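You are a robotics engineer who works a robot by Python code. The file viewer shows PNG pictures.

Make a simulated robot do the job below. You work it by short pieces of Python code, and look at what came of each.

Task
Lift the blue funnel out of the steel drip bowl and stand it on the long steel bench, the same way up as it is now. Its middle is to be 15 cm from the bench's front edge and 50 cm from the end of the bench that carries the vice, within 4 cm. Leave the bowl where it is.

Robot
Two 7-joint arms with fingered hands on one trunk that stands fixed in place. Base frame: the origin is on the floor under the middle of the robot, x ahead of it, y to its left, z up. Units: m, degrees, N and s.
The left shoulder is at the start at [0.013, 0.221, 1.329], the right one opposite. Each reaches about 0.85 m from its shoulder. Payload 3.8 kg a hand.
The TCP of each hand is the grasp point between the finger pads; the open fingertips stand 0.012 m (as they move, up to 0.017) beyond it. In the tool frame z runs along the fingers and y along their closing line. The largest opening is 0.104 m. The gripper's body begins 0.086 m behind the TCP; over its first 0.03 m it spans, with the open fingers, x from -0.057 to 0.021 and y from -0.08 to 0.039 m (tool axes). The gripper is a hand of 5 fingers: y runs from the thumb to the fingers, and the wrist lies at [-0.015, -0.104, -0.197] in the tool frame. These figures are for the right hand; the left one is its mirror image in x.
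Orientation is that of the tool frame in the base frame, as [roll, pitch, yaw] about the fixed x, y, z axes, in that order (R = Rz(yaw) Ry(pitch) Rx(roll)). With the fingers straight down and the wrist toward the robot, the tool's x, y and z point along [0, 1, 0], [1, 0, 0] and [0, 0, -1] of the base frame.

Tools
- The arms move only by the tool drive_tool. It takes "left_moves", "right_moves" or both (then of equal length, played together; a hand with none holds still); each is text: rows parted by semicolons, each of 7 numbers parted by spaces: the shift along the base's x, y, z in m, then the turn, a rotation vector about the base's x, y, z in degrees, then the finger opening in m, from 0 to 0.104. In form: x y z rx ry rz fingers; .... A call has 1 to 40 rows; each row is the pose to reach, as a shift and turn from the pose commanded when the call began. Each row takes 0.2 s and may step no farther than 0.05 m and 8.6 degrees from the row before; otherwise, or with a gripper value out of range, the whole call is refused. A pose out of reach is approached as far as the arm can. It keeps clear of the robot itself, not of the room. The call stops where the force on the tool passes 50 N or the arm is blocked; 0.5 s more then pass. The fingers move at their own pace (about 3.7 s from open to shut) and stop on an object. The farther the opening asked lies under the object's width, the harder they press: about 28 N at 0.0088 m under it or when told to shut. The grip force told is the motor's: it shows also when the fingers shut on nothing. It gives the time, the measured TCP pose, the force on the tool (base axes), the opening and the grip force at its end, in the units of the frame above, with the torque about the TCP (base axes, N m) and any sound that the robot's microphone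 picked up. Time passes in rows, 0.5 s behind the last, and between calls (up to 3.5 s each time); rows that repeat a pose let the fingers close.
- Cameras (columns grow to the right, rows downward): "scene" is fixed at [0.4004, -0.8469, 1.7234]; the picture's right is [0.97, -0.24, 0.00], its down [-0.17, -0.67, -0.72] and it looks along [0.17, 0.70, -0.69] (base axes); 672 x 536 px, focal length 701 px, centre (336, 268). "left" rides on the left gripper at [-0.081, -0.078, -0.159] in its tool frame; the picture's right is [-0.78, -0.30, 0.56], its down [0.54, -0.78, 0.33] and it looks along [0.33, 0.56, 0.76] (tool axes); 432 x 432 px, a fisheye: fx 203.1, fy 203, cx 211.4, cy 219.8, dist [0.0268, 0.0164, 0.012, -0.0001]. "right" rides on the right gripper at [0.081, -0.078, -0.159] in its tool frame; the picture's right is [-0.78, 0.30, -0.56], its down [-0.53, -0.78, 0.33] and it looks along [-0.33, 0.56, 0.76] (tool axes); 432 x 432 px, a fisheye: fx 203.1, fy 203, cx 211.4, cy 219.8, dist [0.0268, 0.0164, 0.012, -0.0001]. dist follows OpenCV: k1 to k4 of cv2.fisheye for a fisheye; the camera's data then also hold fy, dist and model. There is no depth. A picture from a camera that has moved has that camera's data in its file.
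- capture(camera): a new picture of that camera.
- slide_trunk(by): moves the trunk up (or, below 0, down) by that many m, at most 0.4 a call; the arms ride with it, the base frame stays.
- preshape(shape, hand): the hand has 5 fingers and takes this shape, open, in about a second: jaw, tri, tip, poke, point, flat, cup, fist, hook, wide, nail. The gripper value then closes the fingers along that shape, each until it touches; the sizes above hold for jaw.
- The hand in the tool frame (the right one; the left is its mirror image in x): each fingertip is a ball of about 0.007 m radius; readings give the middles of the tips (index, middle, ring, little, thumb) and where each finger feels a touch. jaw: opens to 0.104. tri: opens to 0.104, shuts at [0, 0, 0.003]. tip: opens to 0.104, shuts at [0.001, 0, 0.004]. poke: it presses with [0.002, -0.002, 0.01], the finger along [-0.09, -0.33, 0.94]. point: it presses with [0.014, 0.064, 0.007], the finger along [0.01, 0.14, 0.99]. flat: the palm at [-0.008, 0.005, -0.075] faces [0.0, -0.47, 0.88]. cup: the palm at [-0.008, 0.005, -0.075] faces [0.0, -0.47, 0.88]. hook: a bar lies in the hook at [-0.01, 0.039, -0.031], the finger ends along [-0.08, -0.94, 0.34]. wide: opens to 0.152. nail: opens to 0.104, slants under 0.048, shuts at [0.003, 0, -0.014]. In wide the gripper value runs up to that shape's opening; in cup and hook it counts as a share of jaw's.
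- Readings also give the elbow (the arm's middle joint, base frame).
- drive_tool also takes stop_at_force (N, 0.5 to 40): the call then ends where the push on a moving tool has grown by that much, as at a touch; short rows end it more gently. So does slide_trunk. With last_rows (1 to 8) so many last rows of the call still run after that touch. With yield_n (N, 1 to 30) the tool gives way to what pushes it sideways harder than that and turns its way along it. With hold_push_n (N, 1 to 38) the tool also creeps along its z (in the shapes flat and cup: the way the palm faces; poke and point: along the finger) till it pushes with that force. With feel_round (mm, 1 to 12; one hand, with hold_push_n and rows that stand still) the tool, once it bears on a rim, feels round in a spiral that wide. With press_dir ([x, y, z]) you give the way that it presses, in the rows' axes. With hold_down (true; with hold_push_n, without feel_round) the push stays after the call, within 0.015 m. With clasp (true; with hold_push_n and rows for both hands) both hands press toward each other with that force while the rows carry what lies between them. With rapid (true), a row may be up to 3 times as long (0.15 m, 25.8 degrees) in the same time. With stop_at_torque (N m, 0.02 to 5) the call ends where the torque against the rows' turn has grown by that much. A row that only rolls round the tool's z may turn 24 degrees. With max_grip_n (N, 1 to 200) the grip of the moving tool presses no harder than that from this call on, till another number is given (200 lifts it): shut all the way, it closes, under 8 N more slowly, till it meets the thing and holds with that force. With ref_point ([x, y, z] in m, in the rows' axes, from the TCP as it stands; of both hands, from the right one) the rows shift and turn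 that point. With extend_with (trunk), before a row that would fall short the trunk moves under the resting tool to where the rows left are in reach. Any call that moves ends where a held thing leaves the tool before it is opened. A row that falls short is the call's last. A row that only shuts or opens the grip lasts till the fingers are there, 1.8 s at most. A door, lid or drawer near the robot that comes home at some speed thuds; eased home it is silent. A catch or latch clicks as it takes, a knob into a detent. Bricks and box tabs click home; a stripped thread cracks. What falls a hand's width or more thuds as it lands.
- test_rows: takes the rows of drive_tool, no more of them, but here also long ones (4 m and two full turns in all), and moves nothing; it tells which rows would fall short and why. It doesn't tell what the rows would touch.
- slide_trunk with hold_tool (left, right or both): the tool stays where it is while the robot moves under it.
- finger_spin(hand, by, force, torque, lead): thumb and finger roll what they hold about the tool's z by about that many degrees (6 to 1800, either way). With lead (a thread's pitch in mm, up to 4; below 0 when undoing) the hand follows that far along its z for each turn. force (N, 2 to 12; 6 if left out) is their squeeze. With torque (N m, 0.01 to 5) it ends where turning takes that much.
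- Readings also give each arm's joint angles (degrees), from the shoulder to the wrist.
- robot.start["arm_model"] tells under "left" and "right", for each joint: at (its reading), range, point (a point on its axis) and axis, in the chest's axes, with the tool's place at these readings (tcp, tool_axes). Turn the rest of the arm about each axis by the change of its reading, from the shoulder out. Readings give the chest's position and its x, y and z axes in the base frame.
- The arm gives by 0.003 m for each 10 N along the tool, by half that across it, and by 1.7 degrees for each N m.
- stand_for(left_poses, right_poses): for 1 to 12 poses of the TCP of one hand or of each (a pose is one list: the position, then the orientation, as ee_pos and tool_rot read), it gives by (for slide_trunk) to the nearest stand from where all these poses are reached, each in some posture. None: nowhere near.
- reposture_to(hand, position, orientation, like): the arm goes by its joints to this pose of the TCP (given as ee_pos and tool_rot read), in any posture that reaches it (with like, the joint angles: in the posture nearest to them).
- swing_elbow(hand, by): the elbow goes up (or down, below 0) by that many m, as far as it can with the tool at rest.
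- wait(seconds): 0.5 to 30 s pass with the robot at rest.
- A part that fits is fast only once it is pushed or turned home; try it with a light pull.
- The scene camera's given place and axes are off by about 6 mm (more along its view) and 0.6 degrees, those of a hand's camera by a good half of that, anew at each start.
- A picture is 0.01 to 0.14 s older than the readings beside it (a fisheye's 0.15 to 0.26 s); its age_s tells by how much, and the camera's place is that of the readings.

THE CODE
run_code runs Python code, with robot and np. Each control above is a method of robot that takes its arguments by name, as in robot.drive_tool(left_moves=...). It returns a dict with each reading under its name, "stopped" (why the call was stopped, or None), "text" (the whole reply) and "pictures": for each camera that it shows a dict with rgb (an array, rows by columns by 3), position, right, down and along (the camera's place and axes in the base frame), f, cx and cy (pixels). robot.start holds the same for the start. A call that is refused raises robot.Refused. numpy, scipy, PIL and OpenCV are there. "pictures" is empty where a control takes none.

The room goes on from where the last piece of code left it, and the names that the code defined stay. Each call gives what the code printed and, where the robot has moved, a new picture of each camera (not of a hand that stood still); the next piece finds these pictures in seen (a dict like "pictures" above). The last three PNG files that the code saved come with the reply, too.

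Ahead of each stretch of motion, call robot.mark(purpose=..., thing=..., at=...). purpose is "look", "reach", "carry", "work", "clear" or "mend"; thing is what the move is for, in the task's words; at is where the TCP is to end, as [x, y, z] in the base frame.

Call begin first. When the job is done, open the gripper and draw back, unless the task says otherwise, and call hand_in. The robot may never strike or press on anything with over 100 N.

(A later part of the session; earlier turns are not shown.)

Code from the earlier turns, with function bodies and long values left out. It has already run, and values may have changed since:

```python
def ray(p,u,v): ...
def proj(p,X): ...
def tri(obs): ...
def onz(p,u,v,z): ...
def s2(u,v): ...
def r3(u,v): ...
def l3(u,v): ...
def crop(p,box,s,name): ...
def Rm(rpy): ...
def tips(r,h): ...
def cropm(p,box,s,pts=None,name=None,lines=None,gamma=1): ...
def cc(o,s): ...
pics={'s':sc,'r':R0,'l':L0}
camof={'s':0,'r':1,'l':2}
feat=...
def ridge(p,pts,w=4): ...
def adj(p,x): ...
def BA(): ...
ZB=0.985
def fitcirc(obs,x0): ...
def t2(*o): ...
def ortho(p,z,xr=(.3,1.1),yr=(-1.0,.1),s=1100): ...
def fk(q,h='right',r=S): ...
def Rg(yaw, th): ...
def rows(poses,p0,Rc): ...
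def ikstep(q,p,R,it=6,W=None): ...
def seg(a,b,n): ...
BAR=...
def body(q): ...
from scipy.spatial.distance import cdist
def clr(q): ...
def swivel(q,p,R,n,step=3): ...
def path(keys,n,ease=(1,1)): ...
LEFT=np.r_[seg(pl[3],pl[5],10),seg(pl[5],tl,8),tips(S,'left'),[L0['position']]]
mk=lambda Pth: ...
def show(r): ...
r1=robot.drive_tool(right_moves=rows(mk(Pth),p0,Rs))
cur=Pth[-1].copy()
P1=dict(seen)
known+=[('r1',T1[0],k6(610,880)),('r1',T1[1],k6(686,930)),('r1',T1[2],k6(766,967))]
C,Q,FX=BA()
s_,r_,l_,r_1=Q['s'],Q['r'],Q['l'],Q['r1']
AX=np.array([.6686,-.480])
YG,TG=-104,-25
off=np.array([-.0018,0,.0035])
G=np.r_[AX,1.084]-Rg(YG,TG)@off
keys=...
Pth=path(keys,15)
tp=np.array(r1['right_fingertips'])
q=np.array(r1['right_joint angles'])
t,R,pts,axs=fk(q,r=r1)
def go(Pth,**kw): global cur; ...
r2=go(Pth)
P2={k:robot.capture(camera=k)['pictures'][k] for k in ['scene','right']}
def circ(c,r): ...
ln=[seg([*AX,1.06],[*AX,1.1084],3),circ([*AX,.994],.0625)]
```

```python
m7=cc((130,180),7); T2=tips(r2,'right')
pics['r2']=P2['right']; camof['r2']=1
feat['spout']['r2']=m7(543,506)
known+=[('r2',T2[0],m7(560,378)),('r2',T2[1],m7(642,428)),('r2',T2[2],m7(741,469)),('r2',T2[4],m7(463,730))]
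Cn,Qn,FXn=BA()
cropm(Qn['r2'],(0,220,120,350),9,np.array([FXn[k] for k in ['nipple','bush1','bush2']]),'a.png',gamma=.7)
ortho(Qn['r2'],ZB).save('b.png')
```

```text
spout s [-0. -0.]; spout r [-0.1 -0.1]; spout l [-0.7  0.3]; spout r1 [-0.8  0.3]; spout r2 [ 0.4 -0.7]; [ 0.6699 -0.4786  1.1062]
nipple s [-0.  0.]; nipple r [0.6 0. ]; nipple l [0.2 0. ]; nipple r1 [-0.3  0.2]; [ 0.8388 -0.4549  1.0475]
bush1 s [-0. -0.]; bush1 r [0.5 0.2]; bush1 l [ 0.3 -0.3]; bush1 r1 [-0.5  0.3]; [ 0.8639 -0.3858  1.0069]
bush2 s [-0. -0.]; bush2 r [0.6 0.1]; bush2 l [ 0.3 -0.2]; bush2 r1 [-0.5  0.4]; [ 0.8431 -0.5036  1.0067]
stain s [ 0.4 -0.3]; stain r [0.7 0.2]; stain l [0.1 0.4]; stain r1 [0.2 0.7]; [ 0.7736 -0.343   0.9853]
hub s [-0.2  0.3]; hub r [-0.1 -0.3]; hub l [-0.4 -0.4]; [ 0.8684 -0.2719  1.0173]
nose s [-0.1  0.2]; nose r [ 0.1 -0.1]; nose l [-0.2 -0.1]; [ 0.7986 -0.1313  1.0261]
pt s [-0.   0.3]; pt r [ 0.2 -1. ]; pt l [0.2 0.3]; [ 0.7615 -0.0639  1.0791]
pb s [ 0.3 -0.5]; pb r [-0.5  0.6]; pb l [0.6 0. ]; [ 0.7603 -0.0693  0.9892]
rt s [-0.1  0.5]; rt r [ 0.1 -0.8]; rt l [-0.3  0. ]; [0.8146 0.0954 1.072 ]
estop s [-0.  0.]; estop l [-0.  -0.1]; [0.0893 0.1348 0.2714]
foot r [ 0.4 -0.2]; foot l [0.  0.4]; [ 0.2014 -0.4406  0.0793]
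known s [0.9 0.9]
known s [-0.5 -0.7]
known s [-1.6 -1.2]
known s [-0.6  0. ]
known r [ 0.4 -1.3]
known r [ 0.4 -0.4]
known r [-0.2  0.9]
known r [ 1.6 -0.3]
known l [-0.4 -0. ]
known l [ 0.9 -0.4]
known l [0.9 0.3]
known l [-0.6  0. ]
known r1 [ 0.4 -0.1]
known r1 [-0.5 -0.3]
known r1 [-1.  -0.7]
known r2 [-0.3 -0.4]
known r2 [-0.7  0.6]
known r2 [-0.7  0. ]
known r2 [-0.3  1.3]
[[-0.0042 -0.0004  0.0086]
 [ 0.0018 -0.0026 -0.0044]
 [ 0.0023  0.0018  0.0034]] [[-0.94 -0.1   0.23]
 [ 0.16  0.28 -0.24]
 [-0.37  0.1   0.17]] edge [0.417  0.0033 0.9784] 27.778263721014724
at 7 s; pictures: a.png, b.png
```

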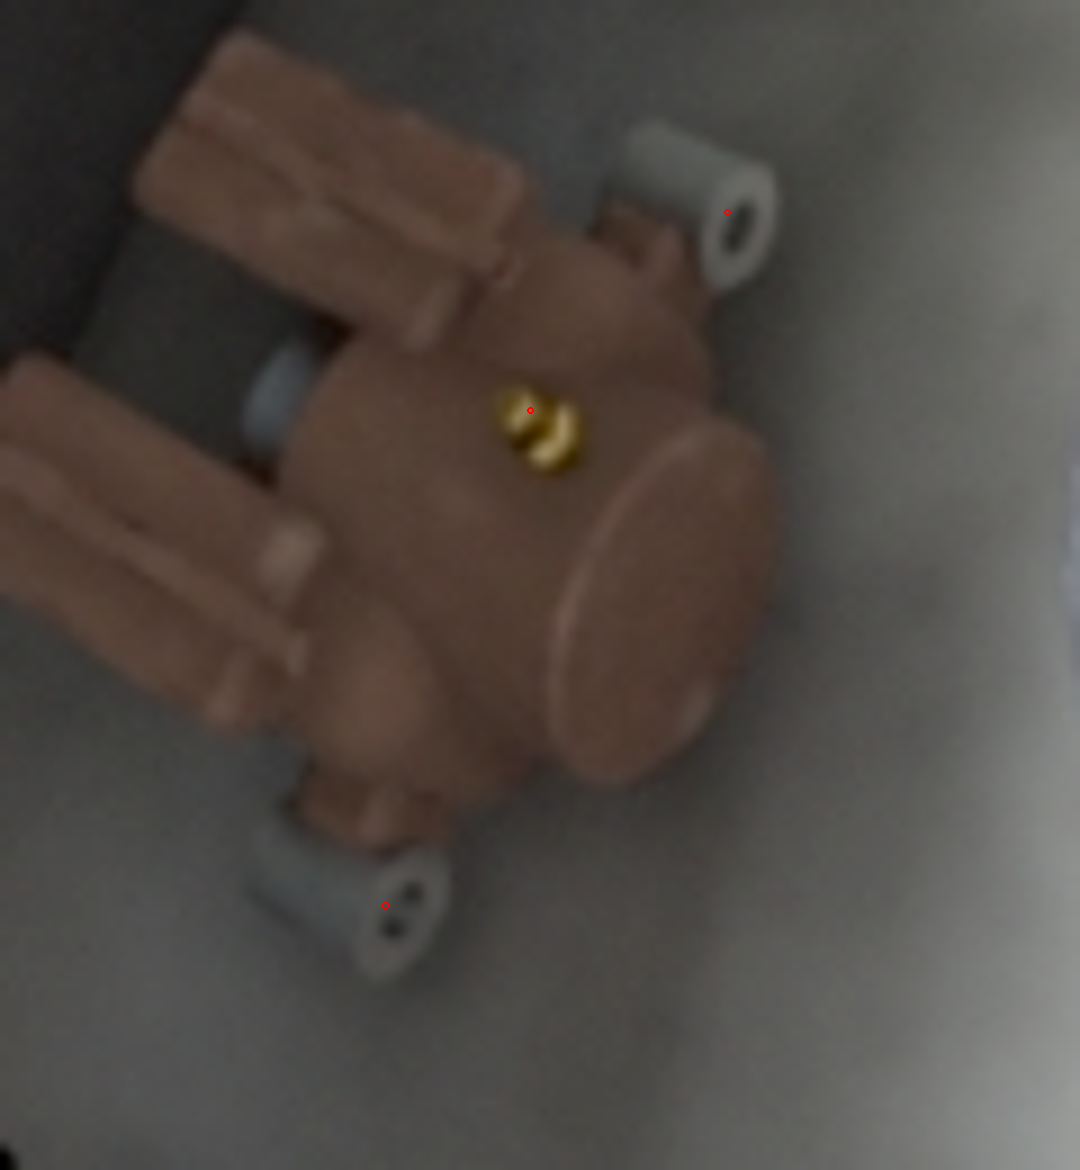

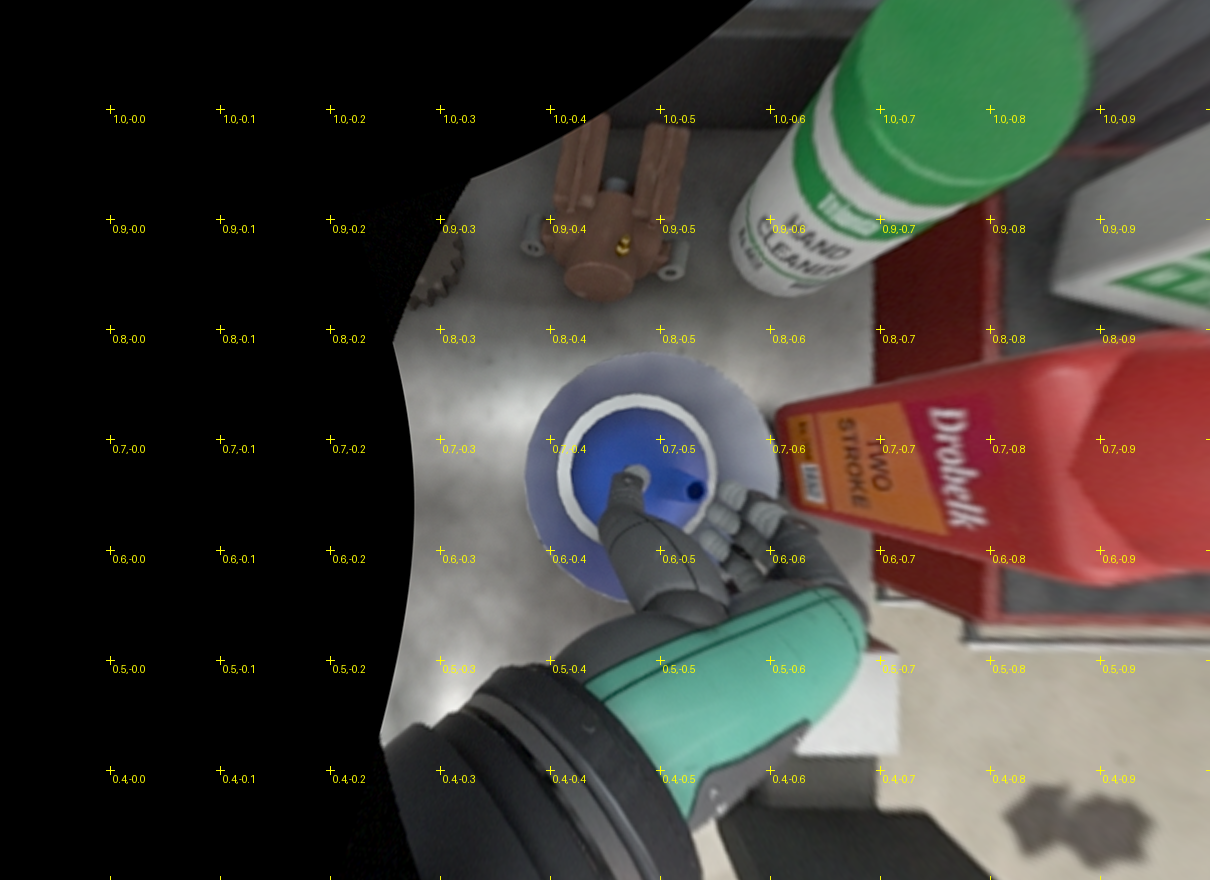

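```python
C,Q,FX=Cn,Qn,FXn
g=cur.copy(); g[:3]+=[.0024,.0005,-.001]
a=g.copy(); a[5]=.034; b=g.copy(); b[5]=0
robot.mark(purpose='reach',thing='blue funnel',at=[round(float(v),3) for v in g[:3]])
r3=go([a,b,b],max_grip_n=9)
P3={k:robot.capture(camera=k)['pictures'][k] for k in ['scene','right']}
AX=np.array([.670,-.4786]); ln=[seg([*AX,1.06],[*AX,1.106],3),circ([*AX,.989],.061)]
cropm(adj(P3['right'],C[1]),(130,180,290,340),7,tips(r3,'right'),'a.png',lines=ln,gamma=.7)
cropm(adj(P3['scene'],C[0]),(400,340,600,536),6,tips(r3,'right'),'b.png',lines=ln,gamma=.7)
```

```text
None
clock: 9.2
right_ee_pos: [0.6695, -0.4782, 1.0873]
right_tool_rot: [-179.8, -25.1, -14.1]
right_wrist_force: [-0.3, -0.4, 1.2]
right_mean force: [-0.2, -0.04, 0.59]
right_ft_torque: [-0.01, 0.02, 0.0]
right_grip_width: 0.0089
right_gripper_force: 7.0
right_shape: jaw
right_fingertips: [[0.0056, 0.0111, 0.005], [-0.0111, 0.0113, 0.0043], [-0.0281, 0.0053, 0.0009], [-0.0438, 0.0067, -0.0115], [-0.0002, -0.0162, 0.0023]]
right_touch: [[0.0035, 0.007, 0.0034], [-0.009, 0.0074, 0.0056], -, -, [0.0003, -0.0099, 0.0027]]
right_joint angles: [70.5, 28.5, -49.0, 38.1, 12.5, -83.5, 115.5]
right_elbow: [0.2691, -0.3415, 1.2541]
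right joints allow a turn about the tool's z of: [10.0, -100.0]
trunk travel left (down, up): [-0.399, 0.057]
chest position: [-0.0267, -0.0007, 1.3293]
chest axes: [[1.0, 0.0, -0.01], [0.0, 1.0, 0.0001], [0.01, -0.0001, 1.0]]
at 9 s; pictures: scene, right, a.png, b.png
```

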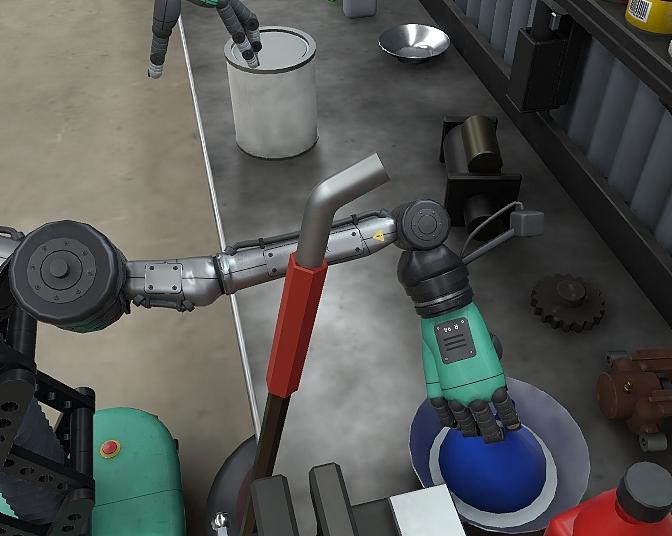

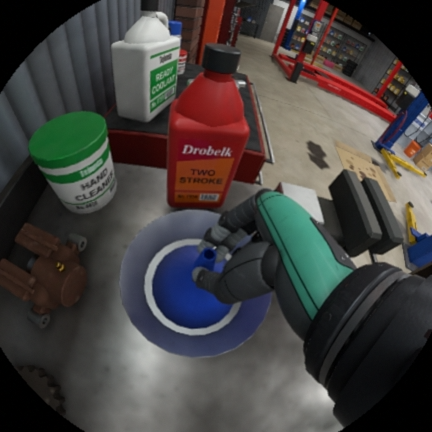

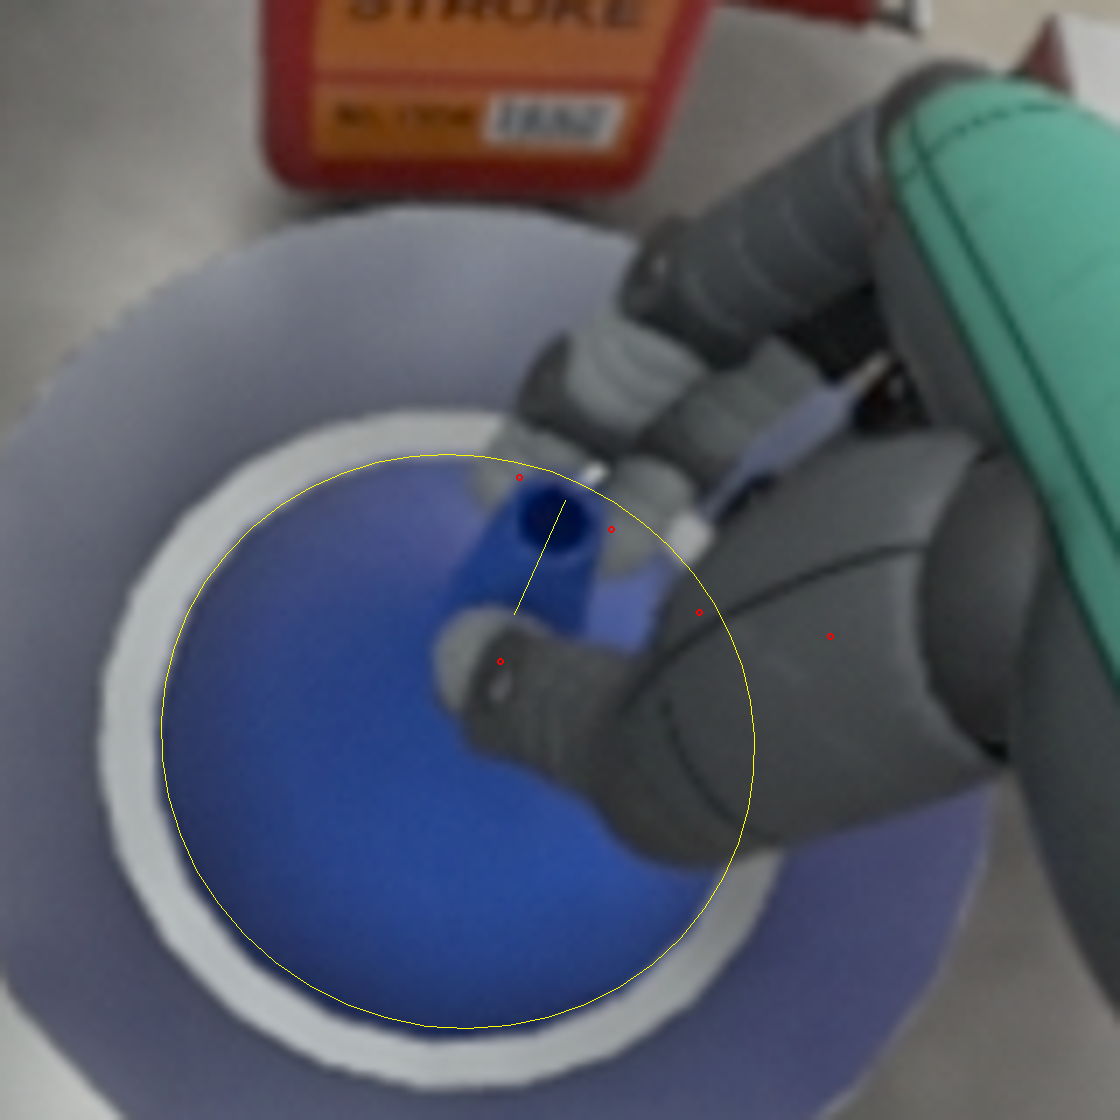

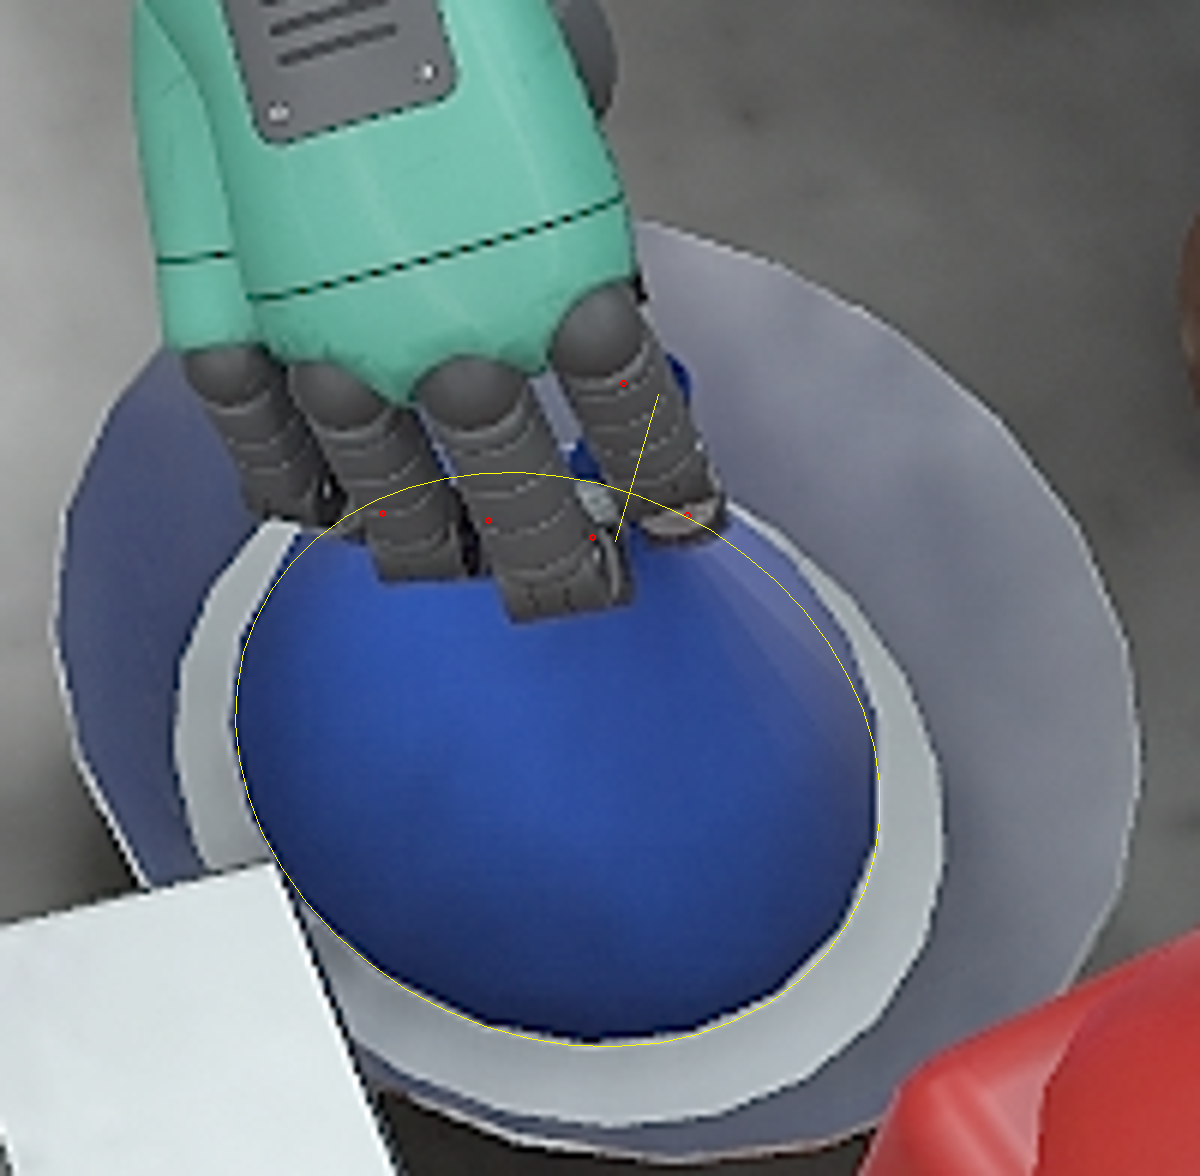

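```python
GOAL=np.array([.561,-.199])
robot.mark(purpose='carry',thing='blue funnel',at=[.561,-.199,1.084])
base=cur.copy()
Pth=[base+np.array([0,0,dz,0,0,0]) for dz in [.005,.016,.033,.052,.068,.076]]
r4=go(Pth)
P4={k:robot.capture(camera=k)['pictures'][k] for k in ['scene','right']}
AXh=np.array([.669,-.476]); ln=[seg([*AXh,1.06+.076],[*AXh,1.106+.076],3),circ([*AXh,.989+.076],.061)]
cropm(adj(P4['right'],C[1]),(130,180,290,340),7,tips(r4,'right'),'a.png',lines=ln,gamma=.7)
cropm(adj(P4['scene'],C[0]),(400,300,620,536),5,tips(r4,'right'),'b.png',lines=ln,gamma=.7)
```

```text
None
clock: 10.9
right_ee_pos: [0.6707, -0.4773, 1.1634]
right_tool_rot: [-179.8, -25.1, -14.0]
right_wrist_force: [1.0, 0.5, 0.3]
right_ft_torque: [0.0, 0.02, 0.0]
right_grip_width: 0.0095
right_gripper_force: 8.7
right_shape: jaw
right_fingertips: [[0.0053, 0.0118, 0.0037], [-0.0111, 0.0113, 0.0043], [-0.0281, 0.0053, 0.0009], [-0.0438, 0.0067, -0.0115], [0.0002, -0.0146, 0.0033]]
right_touch: [[0.0039, 0.0068, 0.0042], [-0.0075, 0.0074, 0.006], -, -, [-0.0004, -0.0097, 0.0034]]
right_joint angles: [77.7, 29.5, -50.5, 39.6, 14.7, -89.5, 111.3]
right_elbow: [0.2738, -0.3428, 1.2896]
right joints allow a turn about the tool's z of: [10.0, -150.0]
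trunk travel left (down, up): [-0.399, 0.057]
chest position: [-0.0257, 0.001, 1.3298]
chest axes: [[0.9999, 0.0, -0.01], [0.0, 1.0, 0.0001], [0.01, -0.0001, 0.9999]]
at 11 s; pictures: scene, right, a.png, b.png
```

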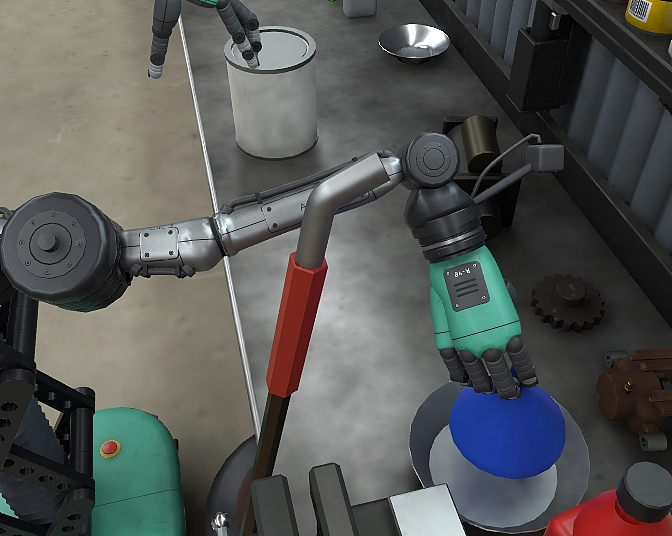

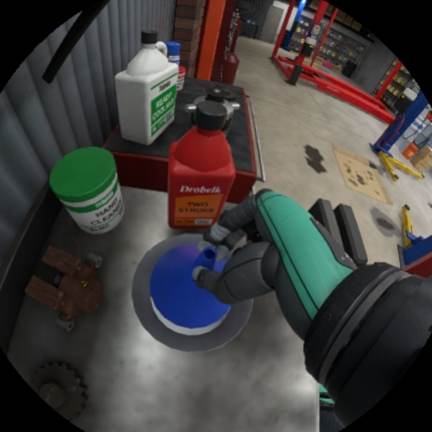

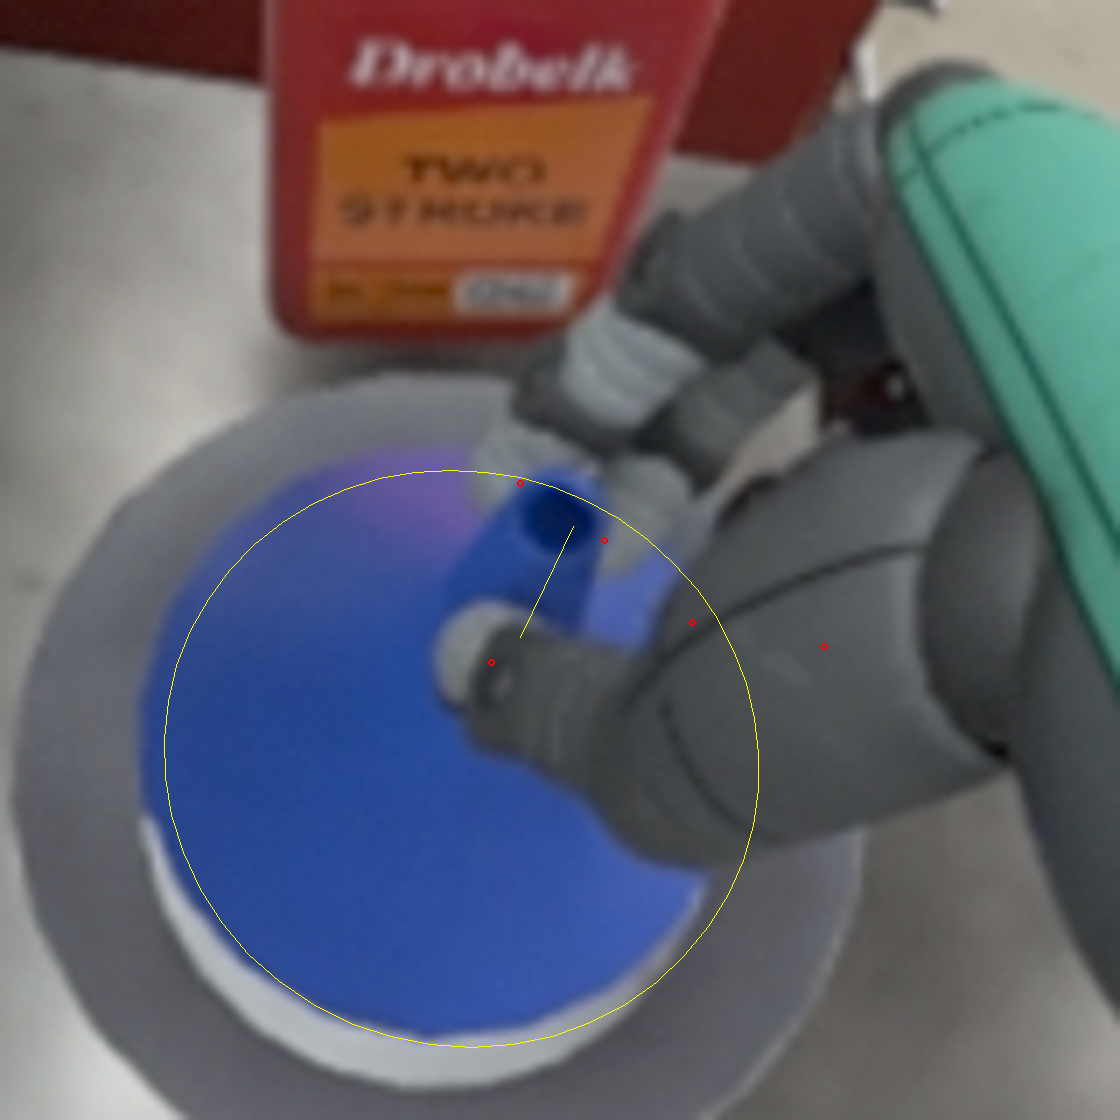

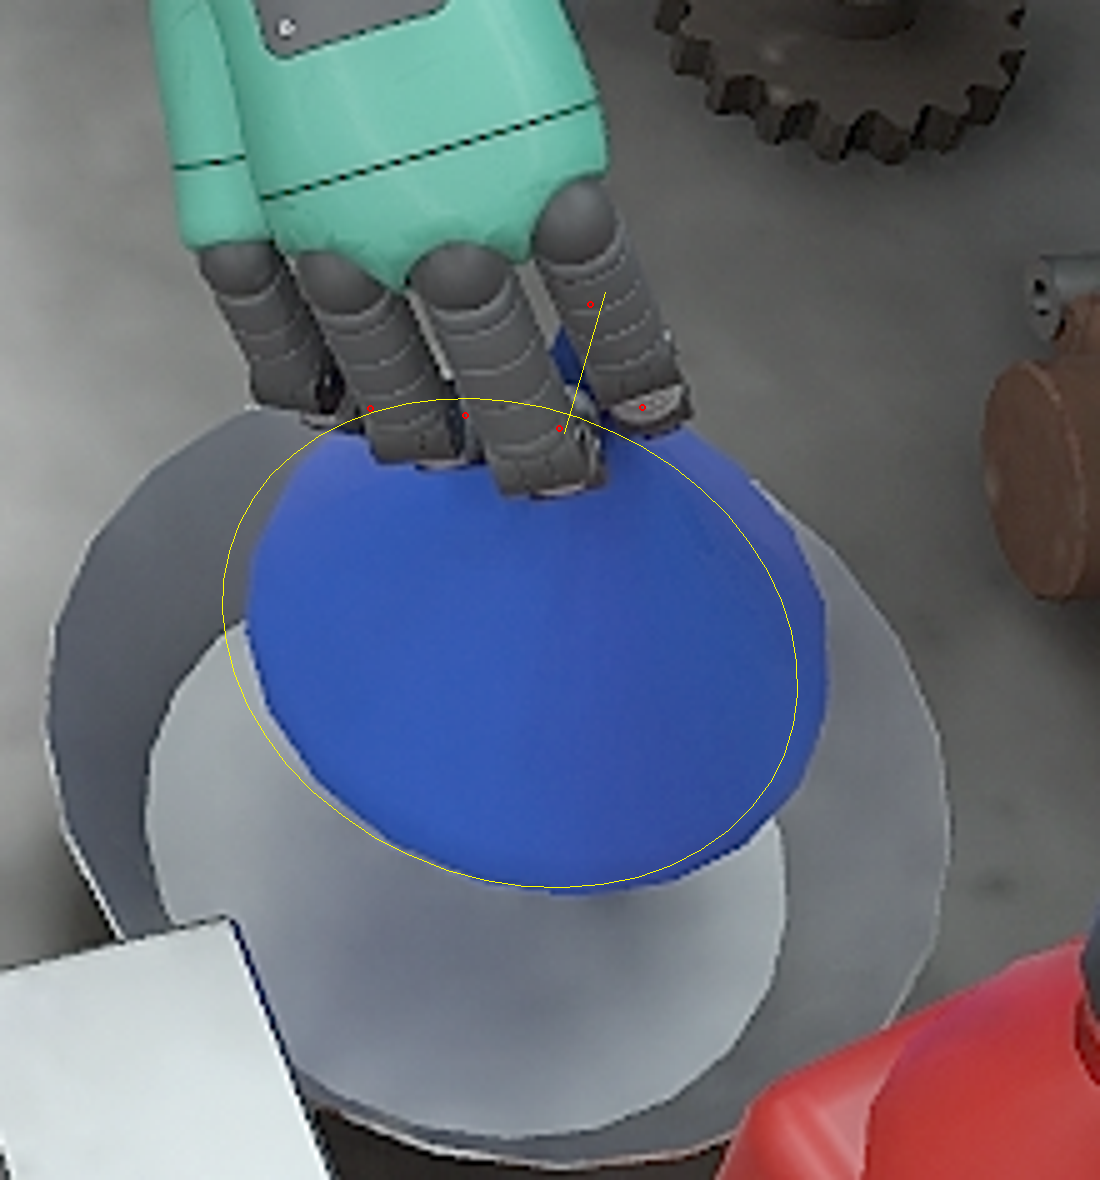

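```python
for YE in [-25,-35,-50]:
    keys=[cur,[.652,-.39,1.168,-104+(YE+104)*.27,-24,0],[.605,-.275,1.155,-104+(YE+104)*.7,-23,0],[.566,-.207,1.122,YE-3,-22,0],[*GOAL,1.102,YE,-22,0]]
    Pth=path(keys,17); q=np.array(r4['right_joint angles']); out=[]
    for k in Pth:
        q=ikstep(q,k[:3],Rg(*k[3:5])); B=body(q)
        out.append([min(clr(q).values()),min(cdist(P,LEFT).min() for P,r in B.values()).round(3),q[5].round()])
    print(YE,np.min(out,0),q.round(),fk(q)[2][[3,5]].round(3).tolist(),clr(q))
    print(robot.test_rows(right_moves=rows(mk(Pth),cur[:3],Rg(*cur[3:5])))['text'][:200])
print(Pth.round(3))
```

```text
-25 [  0.025   0.091 -94.   ] [ 50.  52. -49. 106.  41. -71.  77.] [[0.177, -0.436, 1.216], [0.429, -0.234, 1.279]] {'upper': 0.191, 'fore': 0.106, 'flange': 0.158, 'hand': 0.163, 'cam': 0.259}
every row is in reach
right fingertips at the last pose, as now bent (base frame): [[0.572, -0.196, 1.101], [0.566, -0.21, 1.094], [0.553, -0.223, 1.091], [0.547, -0.241, 1.097], [0.546, -0.191, 1.099
-35 [  0.025   0.078 -95.   ] [ 51.  49. -51. 107.  34. -79.  88.] [[0.185, -0.427, 1.212], [0.425, -0.211, 1.279]] {'upper': 0.182, 'fore': 0.116, 'flange': 0.175, 'hand': 0.169, 'cam': 0.271}
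every row is in reach
right fingertips at the last pose, as now bent (base frame): [[0.572, -0.198, 1.101], [0.563, -0.211, 1.094], [0.549, -0.222, 1.091], [0.54, -0.238, 1.097], [0.548, -0.188, 1.099
-50 [  0.026   0.068 -98.   ] [ 53.  44. -53. 106.  26. -91. 102.] [[0.203, -0.406, 1.205], [0.427, -0.175, 1.279]] {'upper': 0.166, 'fore': 0.124, 'flange': 0.193, 'hand': 0.172, 'cam': 0.285}
every row is in reach
right fingertips at the last pose, as now bent (base frame): [[0.572, -0.202, 1.101], [0.56, -0.212, 1.094], [0.543, -0.218, 1.091], [0.53, -0.232, 1.097], [0.551, -0.186, 1.099]
[[   0.67    -0.471    1.164 -102.7    -24.896    0.   ]
 [   0.667   -0.454    1.165 -100.066  -24.693    0.   ]
 [   0.663   -0.433    1.167  -96.709  -24.451    0.   ]
 [   0.658   -0.412    1.168  -93.276  -24.225    0.   ]
 [   0.653   -0.392    1.168  -89.763  -24.019    0.   ]
 [   0.647   -0.372    1.168  -86.12   -23.837    0.   ]
 [   0.64    -0.353    1.166  -82.325  -23.678    0.   ]
 [   0.632   -0.334    1.165  -78.451  -23.531    0.   ]
 [   0.624   -0.316    1.162  -74.57   -23.384    0.   ]
 [   0.616   -0.297    1.159  -70.755  -23.227    0.   ]
 [   0.607   -0.279    1.156  -67.081  -23.049    0.   ]
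 [   0.598   -0.261    1.152  -63.575  -22.806    0.   ]
 [   0.587   -0.242    1.145  -60.168  -22.476    0.   ]
 [   0.576   -0.223    1.136  -56.858  -22.171    0.   ]
 [   0.567   -0.209    1.125  -53.649  -22.006    0.   ]
 [   0.563   -0.202    1.111  -51.187  -22.       0.   ]
 [   0.561   -0.199    1.102  -50.     -22.       0.   ]]
at 11 s; pictures: scene
```

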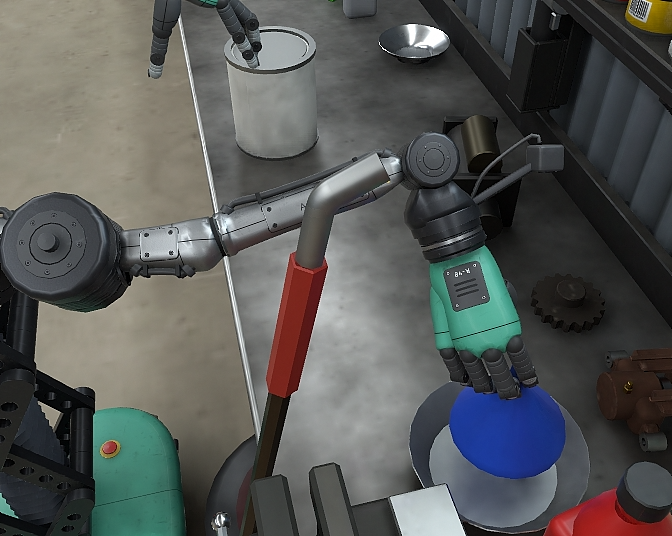

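```python
YE=-22
keys=[cur,[.652,-.39,1.168,-104+(YE+104)*.24,-24,0],[.605,-.275,1.155,-104+(YE+104)*.7,-23,0],[.567,-.208,1.12,YE-3,-22,0],[*GOAL,1.100,YE,-22,0]]
Pth=path(keys,18); q=np.array(r4['right_joint angles']); out=[]
for k in Pth:
    q=ikstep(q,k[:3],Rg(*k[3:5])); out.append(min(clr(q).values()))
print(out); assert min(out)>.02
robot.mark(purpose='carry',thing='blue funnel',at=[.561,-.199,1.084])
r5=go(Pth)
P5={k:robot.capture(camera=k)['pictures'][k] for k in ['scene','right','left']}
ln=[seg([*GOAL,1.06+.013],[*GOAL,1.106+.013],3),circ([*GOAL,.989+.013],.061)]
cropm(adj(P5['right'],C[1]),(130,180,290,340),6,tips(r5,'right'),'a.png',lines=ln,gamma=.7)
cropm(adj(P5['scene'],C[0]),(240,180,440,380),5,tips(r5,'right'),'b.png',lines=ln,gamma=.7)
cropm(adj(P5['left'],C[2]),(230,130,390,290),6,tips(r5,'right'),'c.png',lines=ln,gamma=.7)
```

```text
[0.025, 0.029, 0.035, 0.041, 0.047, 0.053, 0.058, 0.063, 0.068, 0.072, 0.077, 0.082, 0.087, 0.092, 0.096, 0.1, 0.102, 0.103]
None
clock: 14.8
right_ee_pos: [0.5594, -0.1973, 1.1]
right_tool_rot: [-179.9, -22.0, 67.8]
right_wrist_force: [0.1, 0.8, -0.4]
right_ft_torque: [0.01, 0.02, -0.01]
right_grip_width: 0.0103
right_gripper_force: 8.5
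right_shape: jaw
right_fingertips: [[0.0053, 0.0118, 0.0037], [-0.0111, 0.0113, 0.0043], [-0.0281, 0.0053, 0.0009], [-0.0438, 0.0067, -0.0115], [0.0003, -0.016, 0.0028]]
right_touch: [[0.0045, 0.0071, 0.0039], [-0.0079, 0.0076, 0.0063], -, -, [-0.0004, -0.0097, 0.0037]]
right_joint angles: [49.6, 52.1, -48.3, 106.2, 42.3, -69.5, 74.1]
right_elbow: [0.1761, -0.4382, 1.2168]
right joints allow a turn about the tool's z of: [130.0, -170.0]
trunk travel left (down, up): [-0.399, 0.057]
chest position: [-0.0258, 0.0009, 1.3296]
chest axes: [[1.0, 0.0, -0.0099], [0.0, 1.0, 0.0002], [0.0099, -0.0002, 1.0]]
at 15 s; pictures: scene, right, a.png, b.png, c.png
```

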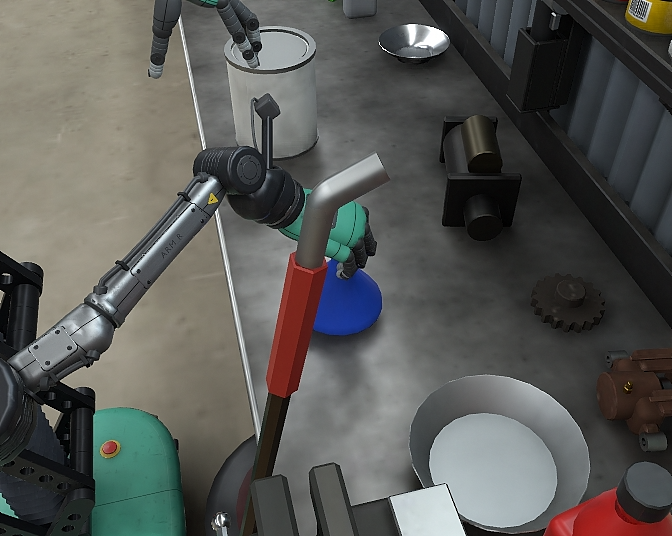

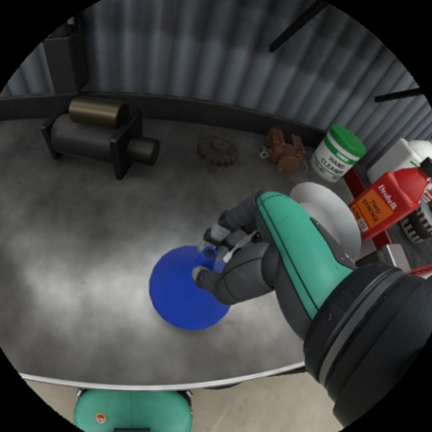

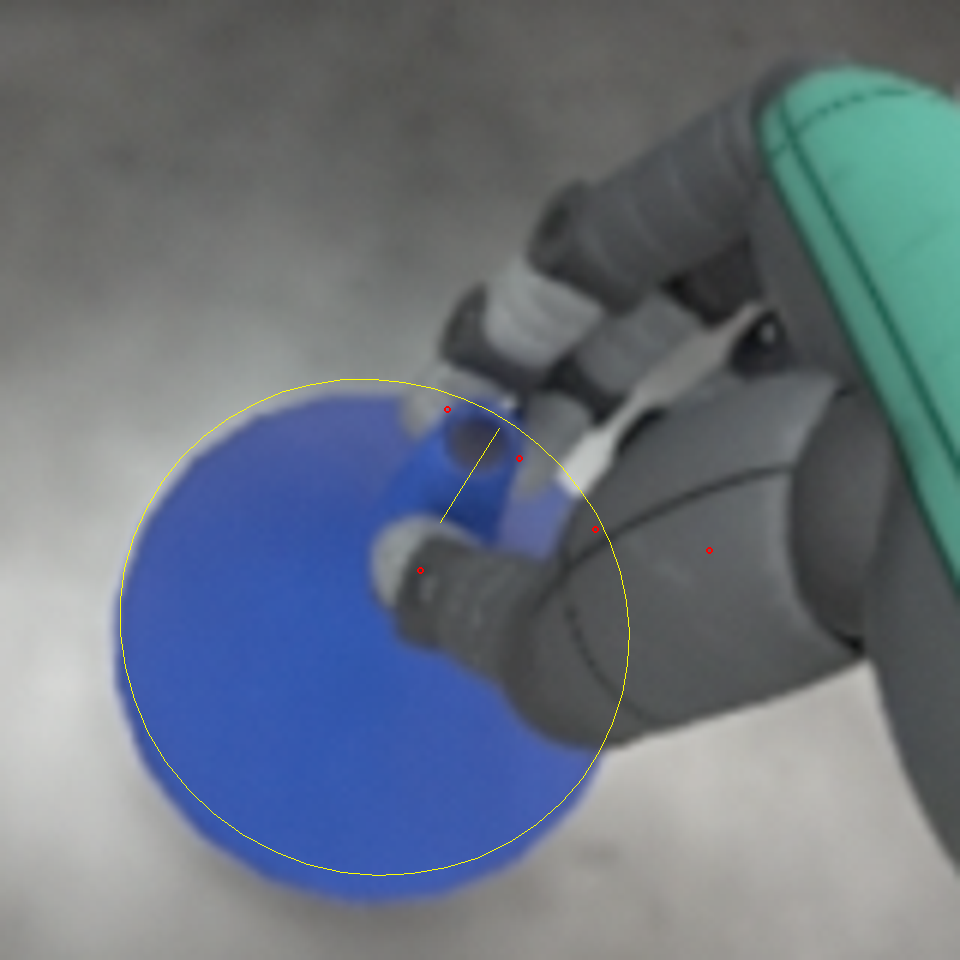

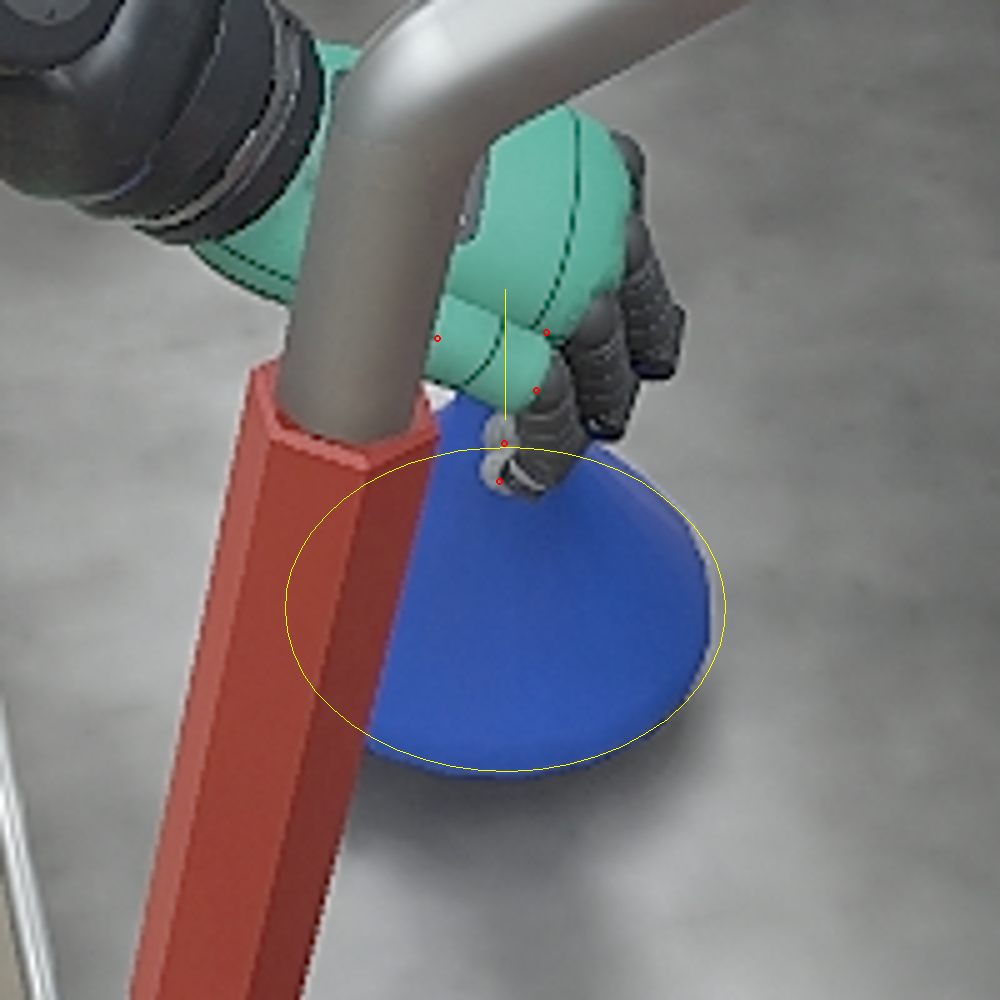

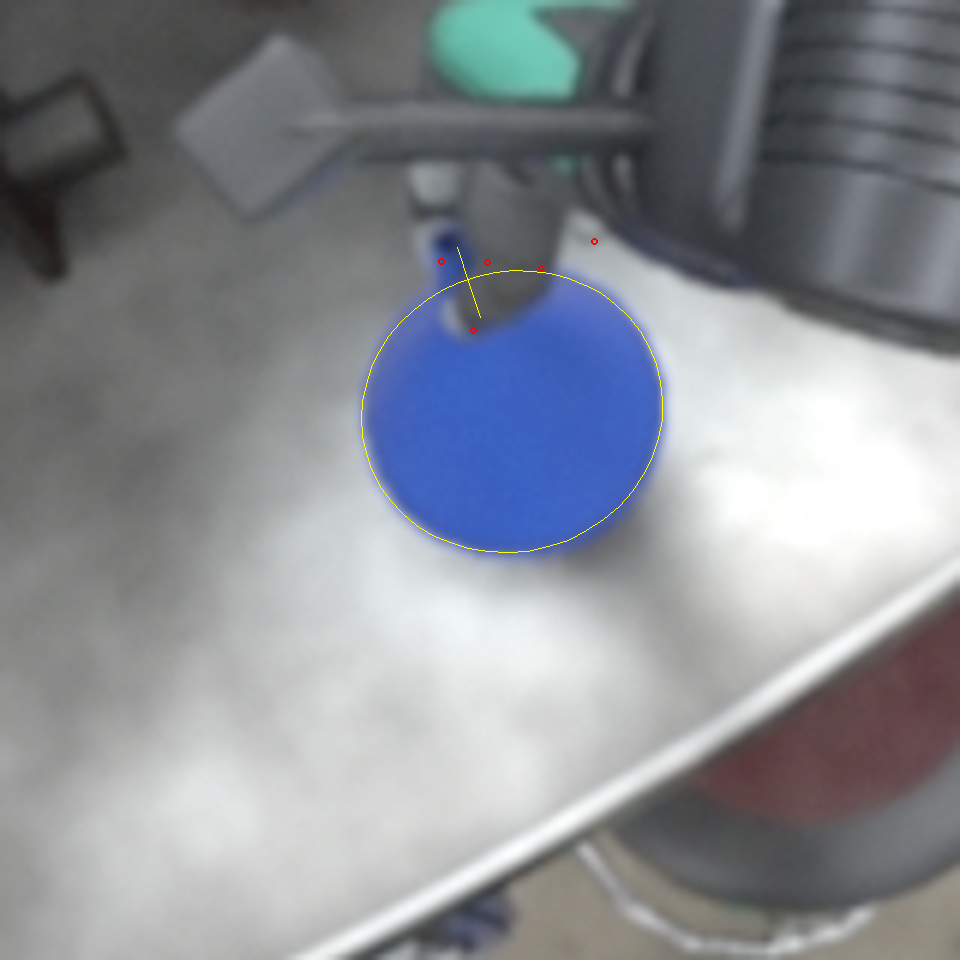

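```python
base=cur.copy()
Pth=[base+np.array([dx,0,dz,0,0,0]) for dx,dz in [(.001,-.005),(.002,-.010),(.002,-.013),(.002,-.015),(.002,-.017),(.002,-.019),(.002,-.021),(.002,-.023)]]
r6=go(Pth,stop_at_force=2.5)
P6={k:robot.capture(camera=k)['pictures'][k] for k in ['scene','right','left']}
ln=[seg([*GOAL,1.057],[*GOAL,1.103],3),circ([*GOAL,.986],.061)]
cropm(adj(P6['right'],C[1]),(130,180,290,340),5,tips(r6,'right'),'a.png',lines=ln,gamma=.7)
cropm(adj(P6['scene'],C[0]),(240,180,440,380),4,tips(r6,'right'),'b.png',lines=ln,gamma=.7)
```

```text
stopped in row 7 (right hand): the force on the tool changed by as much as was asked; the commanded pose now lies on the row's line, as far along as the tool got
clock: 16.7
right_ee_pos: [0.5608, -0.1973, 1.0826]
right_tool_rot: [-180.0, -22.1, 67.8]
right_wrist_force: [0.2, 0.7, 1.6]
right_ft_torque: [0.0, 0.0, 0.02]
right_grip_width: 0.0103
right_gripper_force: 8.7
right_shape: jaw
right_fingertips: [[0.0053, 0.0118, 0.0037], [-0.0111, 0.0113, 0.0043], [-0.0281, 0.0053, 0.0009], [-0.0438, 0.0067, -0.0115], [0.0003, -0.016, 0.0028]]
right_touch: [[0.0041, 0.0055, 0.0042], [-0.0075, 0.0072, 0.0066], -, -, [0.0, -0.0099, 0.003]]
right_joint angles: [47.9, 51.6, -48.9, 105.1, 40.6, -67.5, 74.4]
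right_elbow: [0.1746, -0.4372, 1.2093]
right joints allow a turn about the tool's z of: [130.0, -160.0]
trunk travel left (down, up): [-0.399, 0.057]
chest position: [-0.026, 0.001, 1.3296]
chest axes: [[1.0, 0.0, -0.0098], [0.0, 1.0, 0.0], [0.0098, 0.0, 1.0]]
stopped in row 7 (right hand): the force on the tool changed by as much as was asked; the commanded pose now lies on the row's line, as far along as the tool got
at 17 s; pictures: scene, right, a.png, b.png
```

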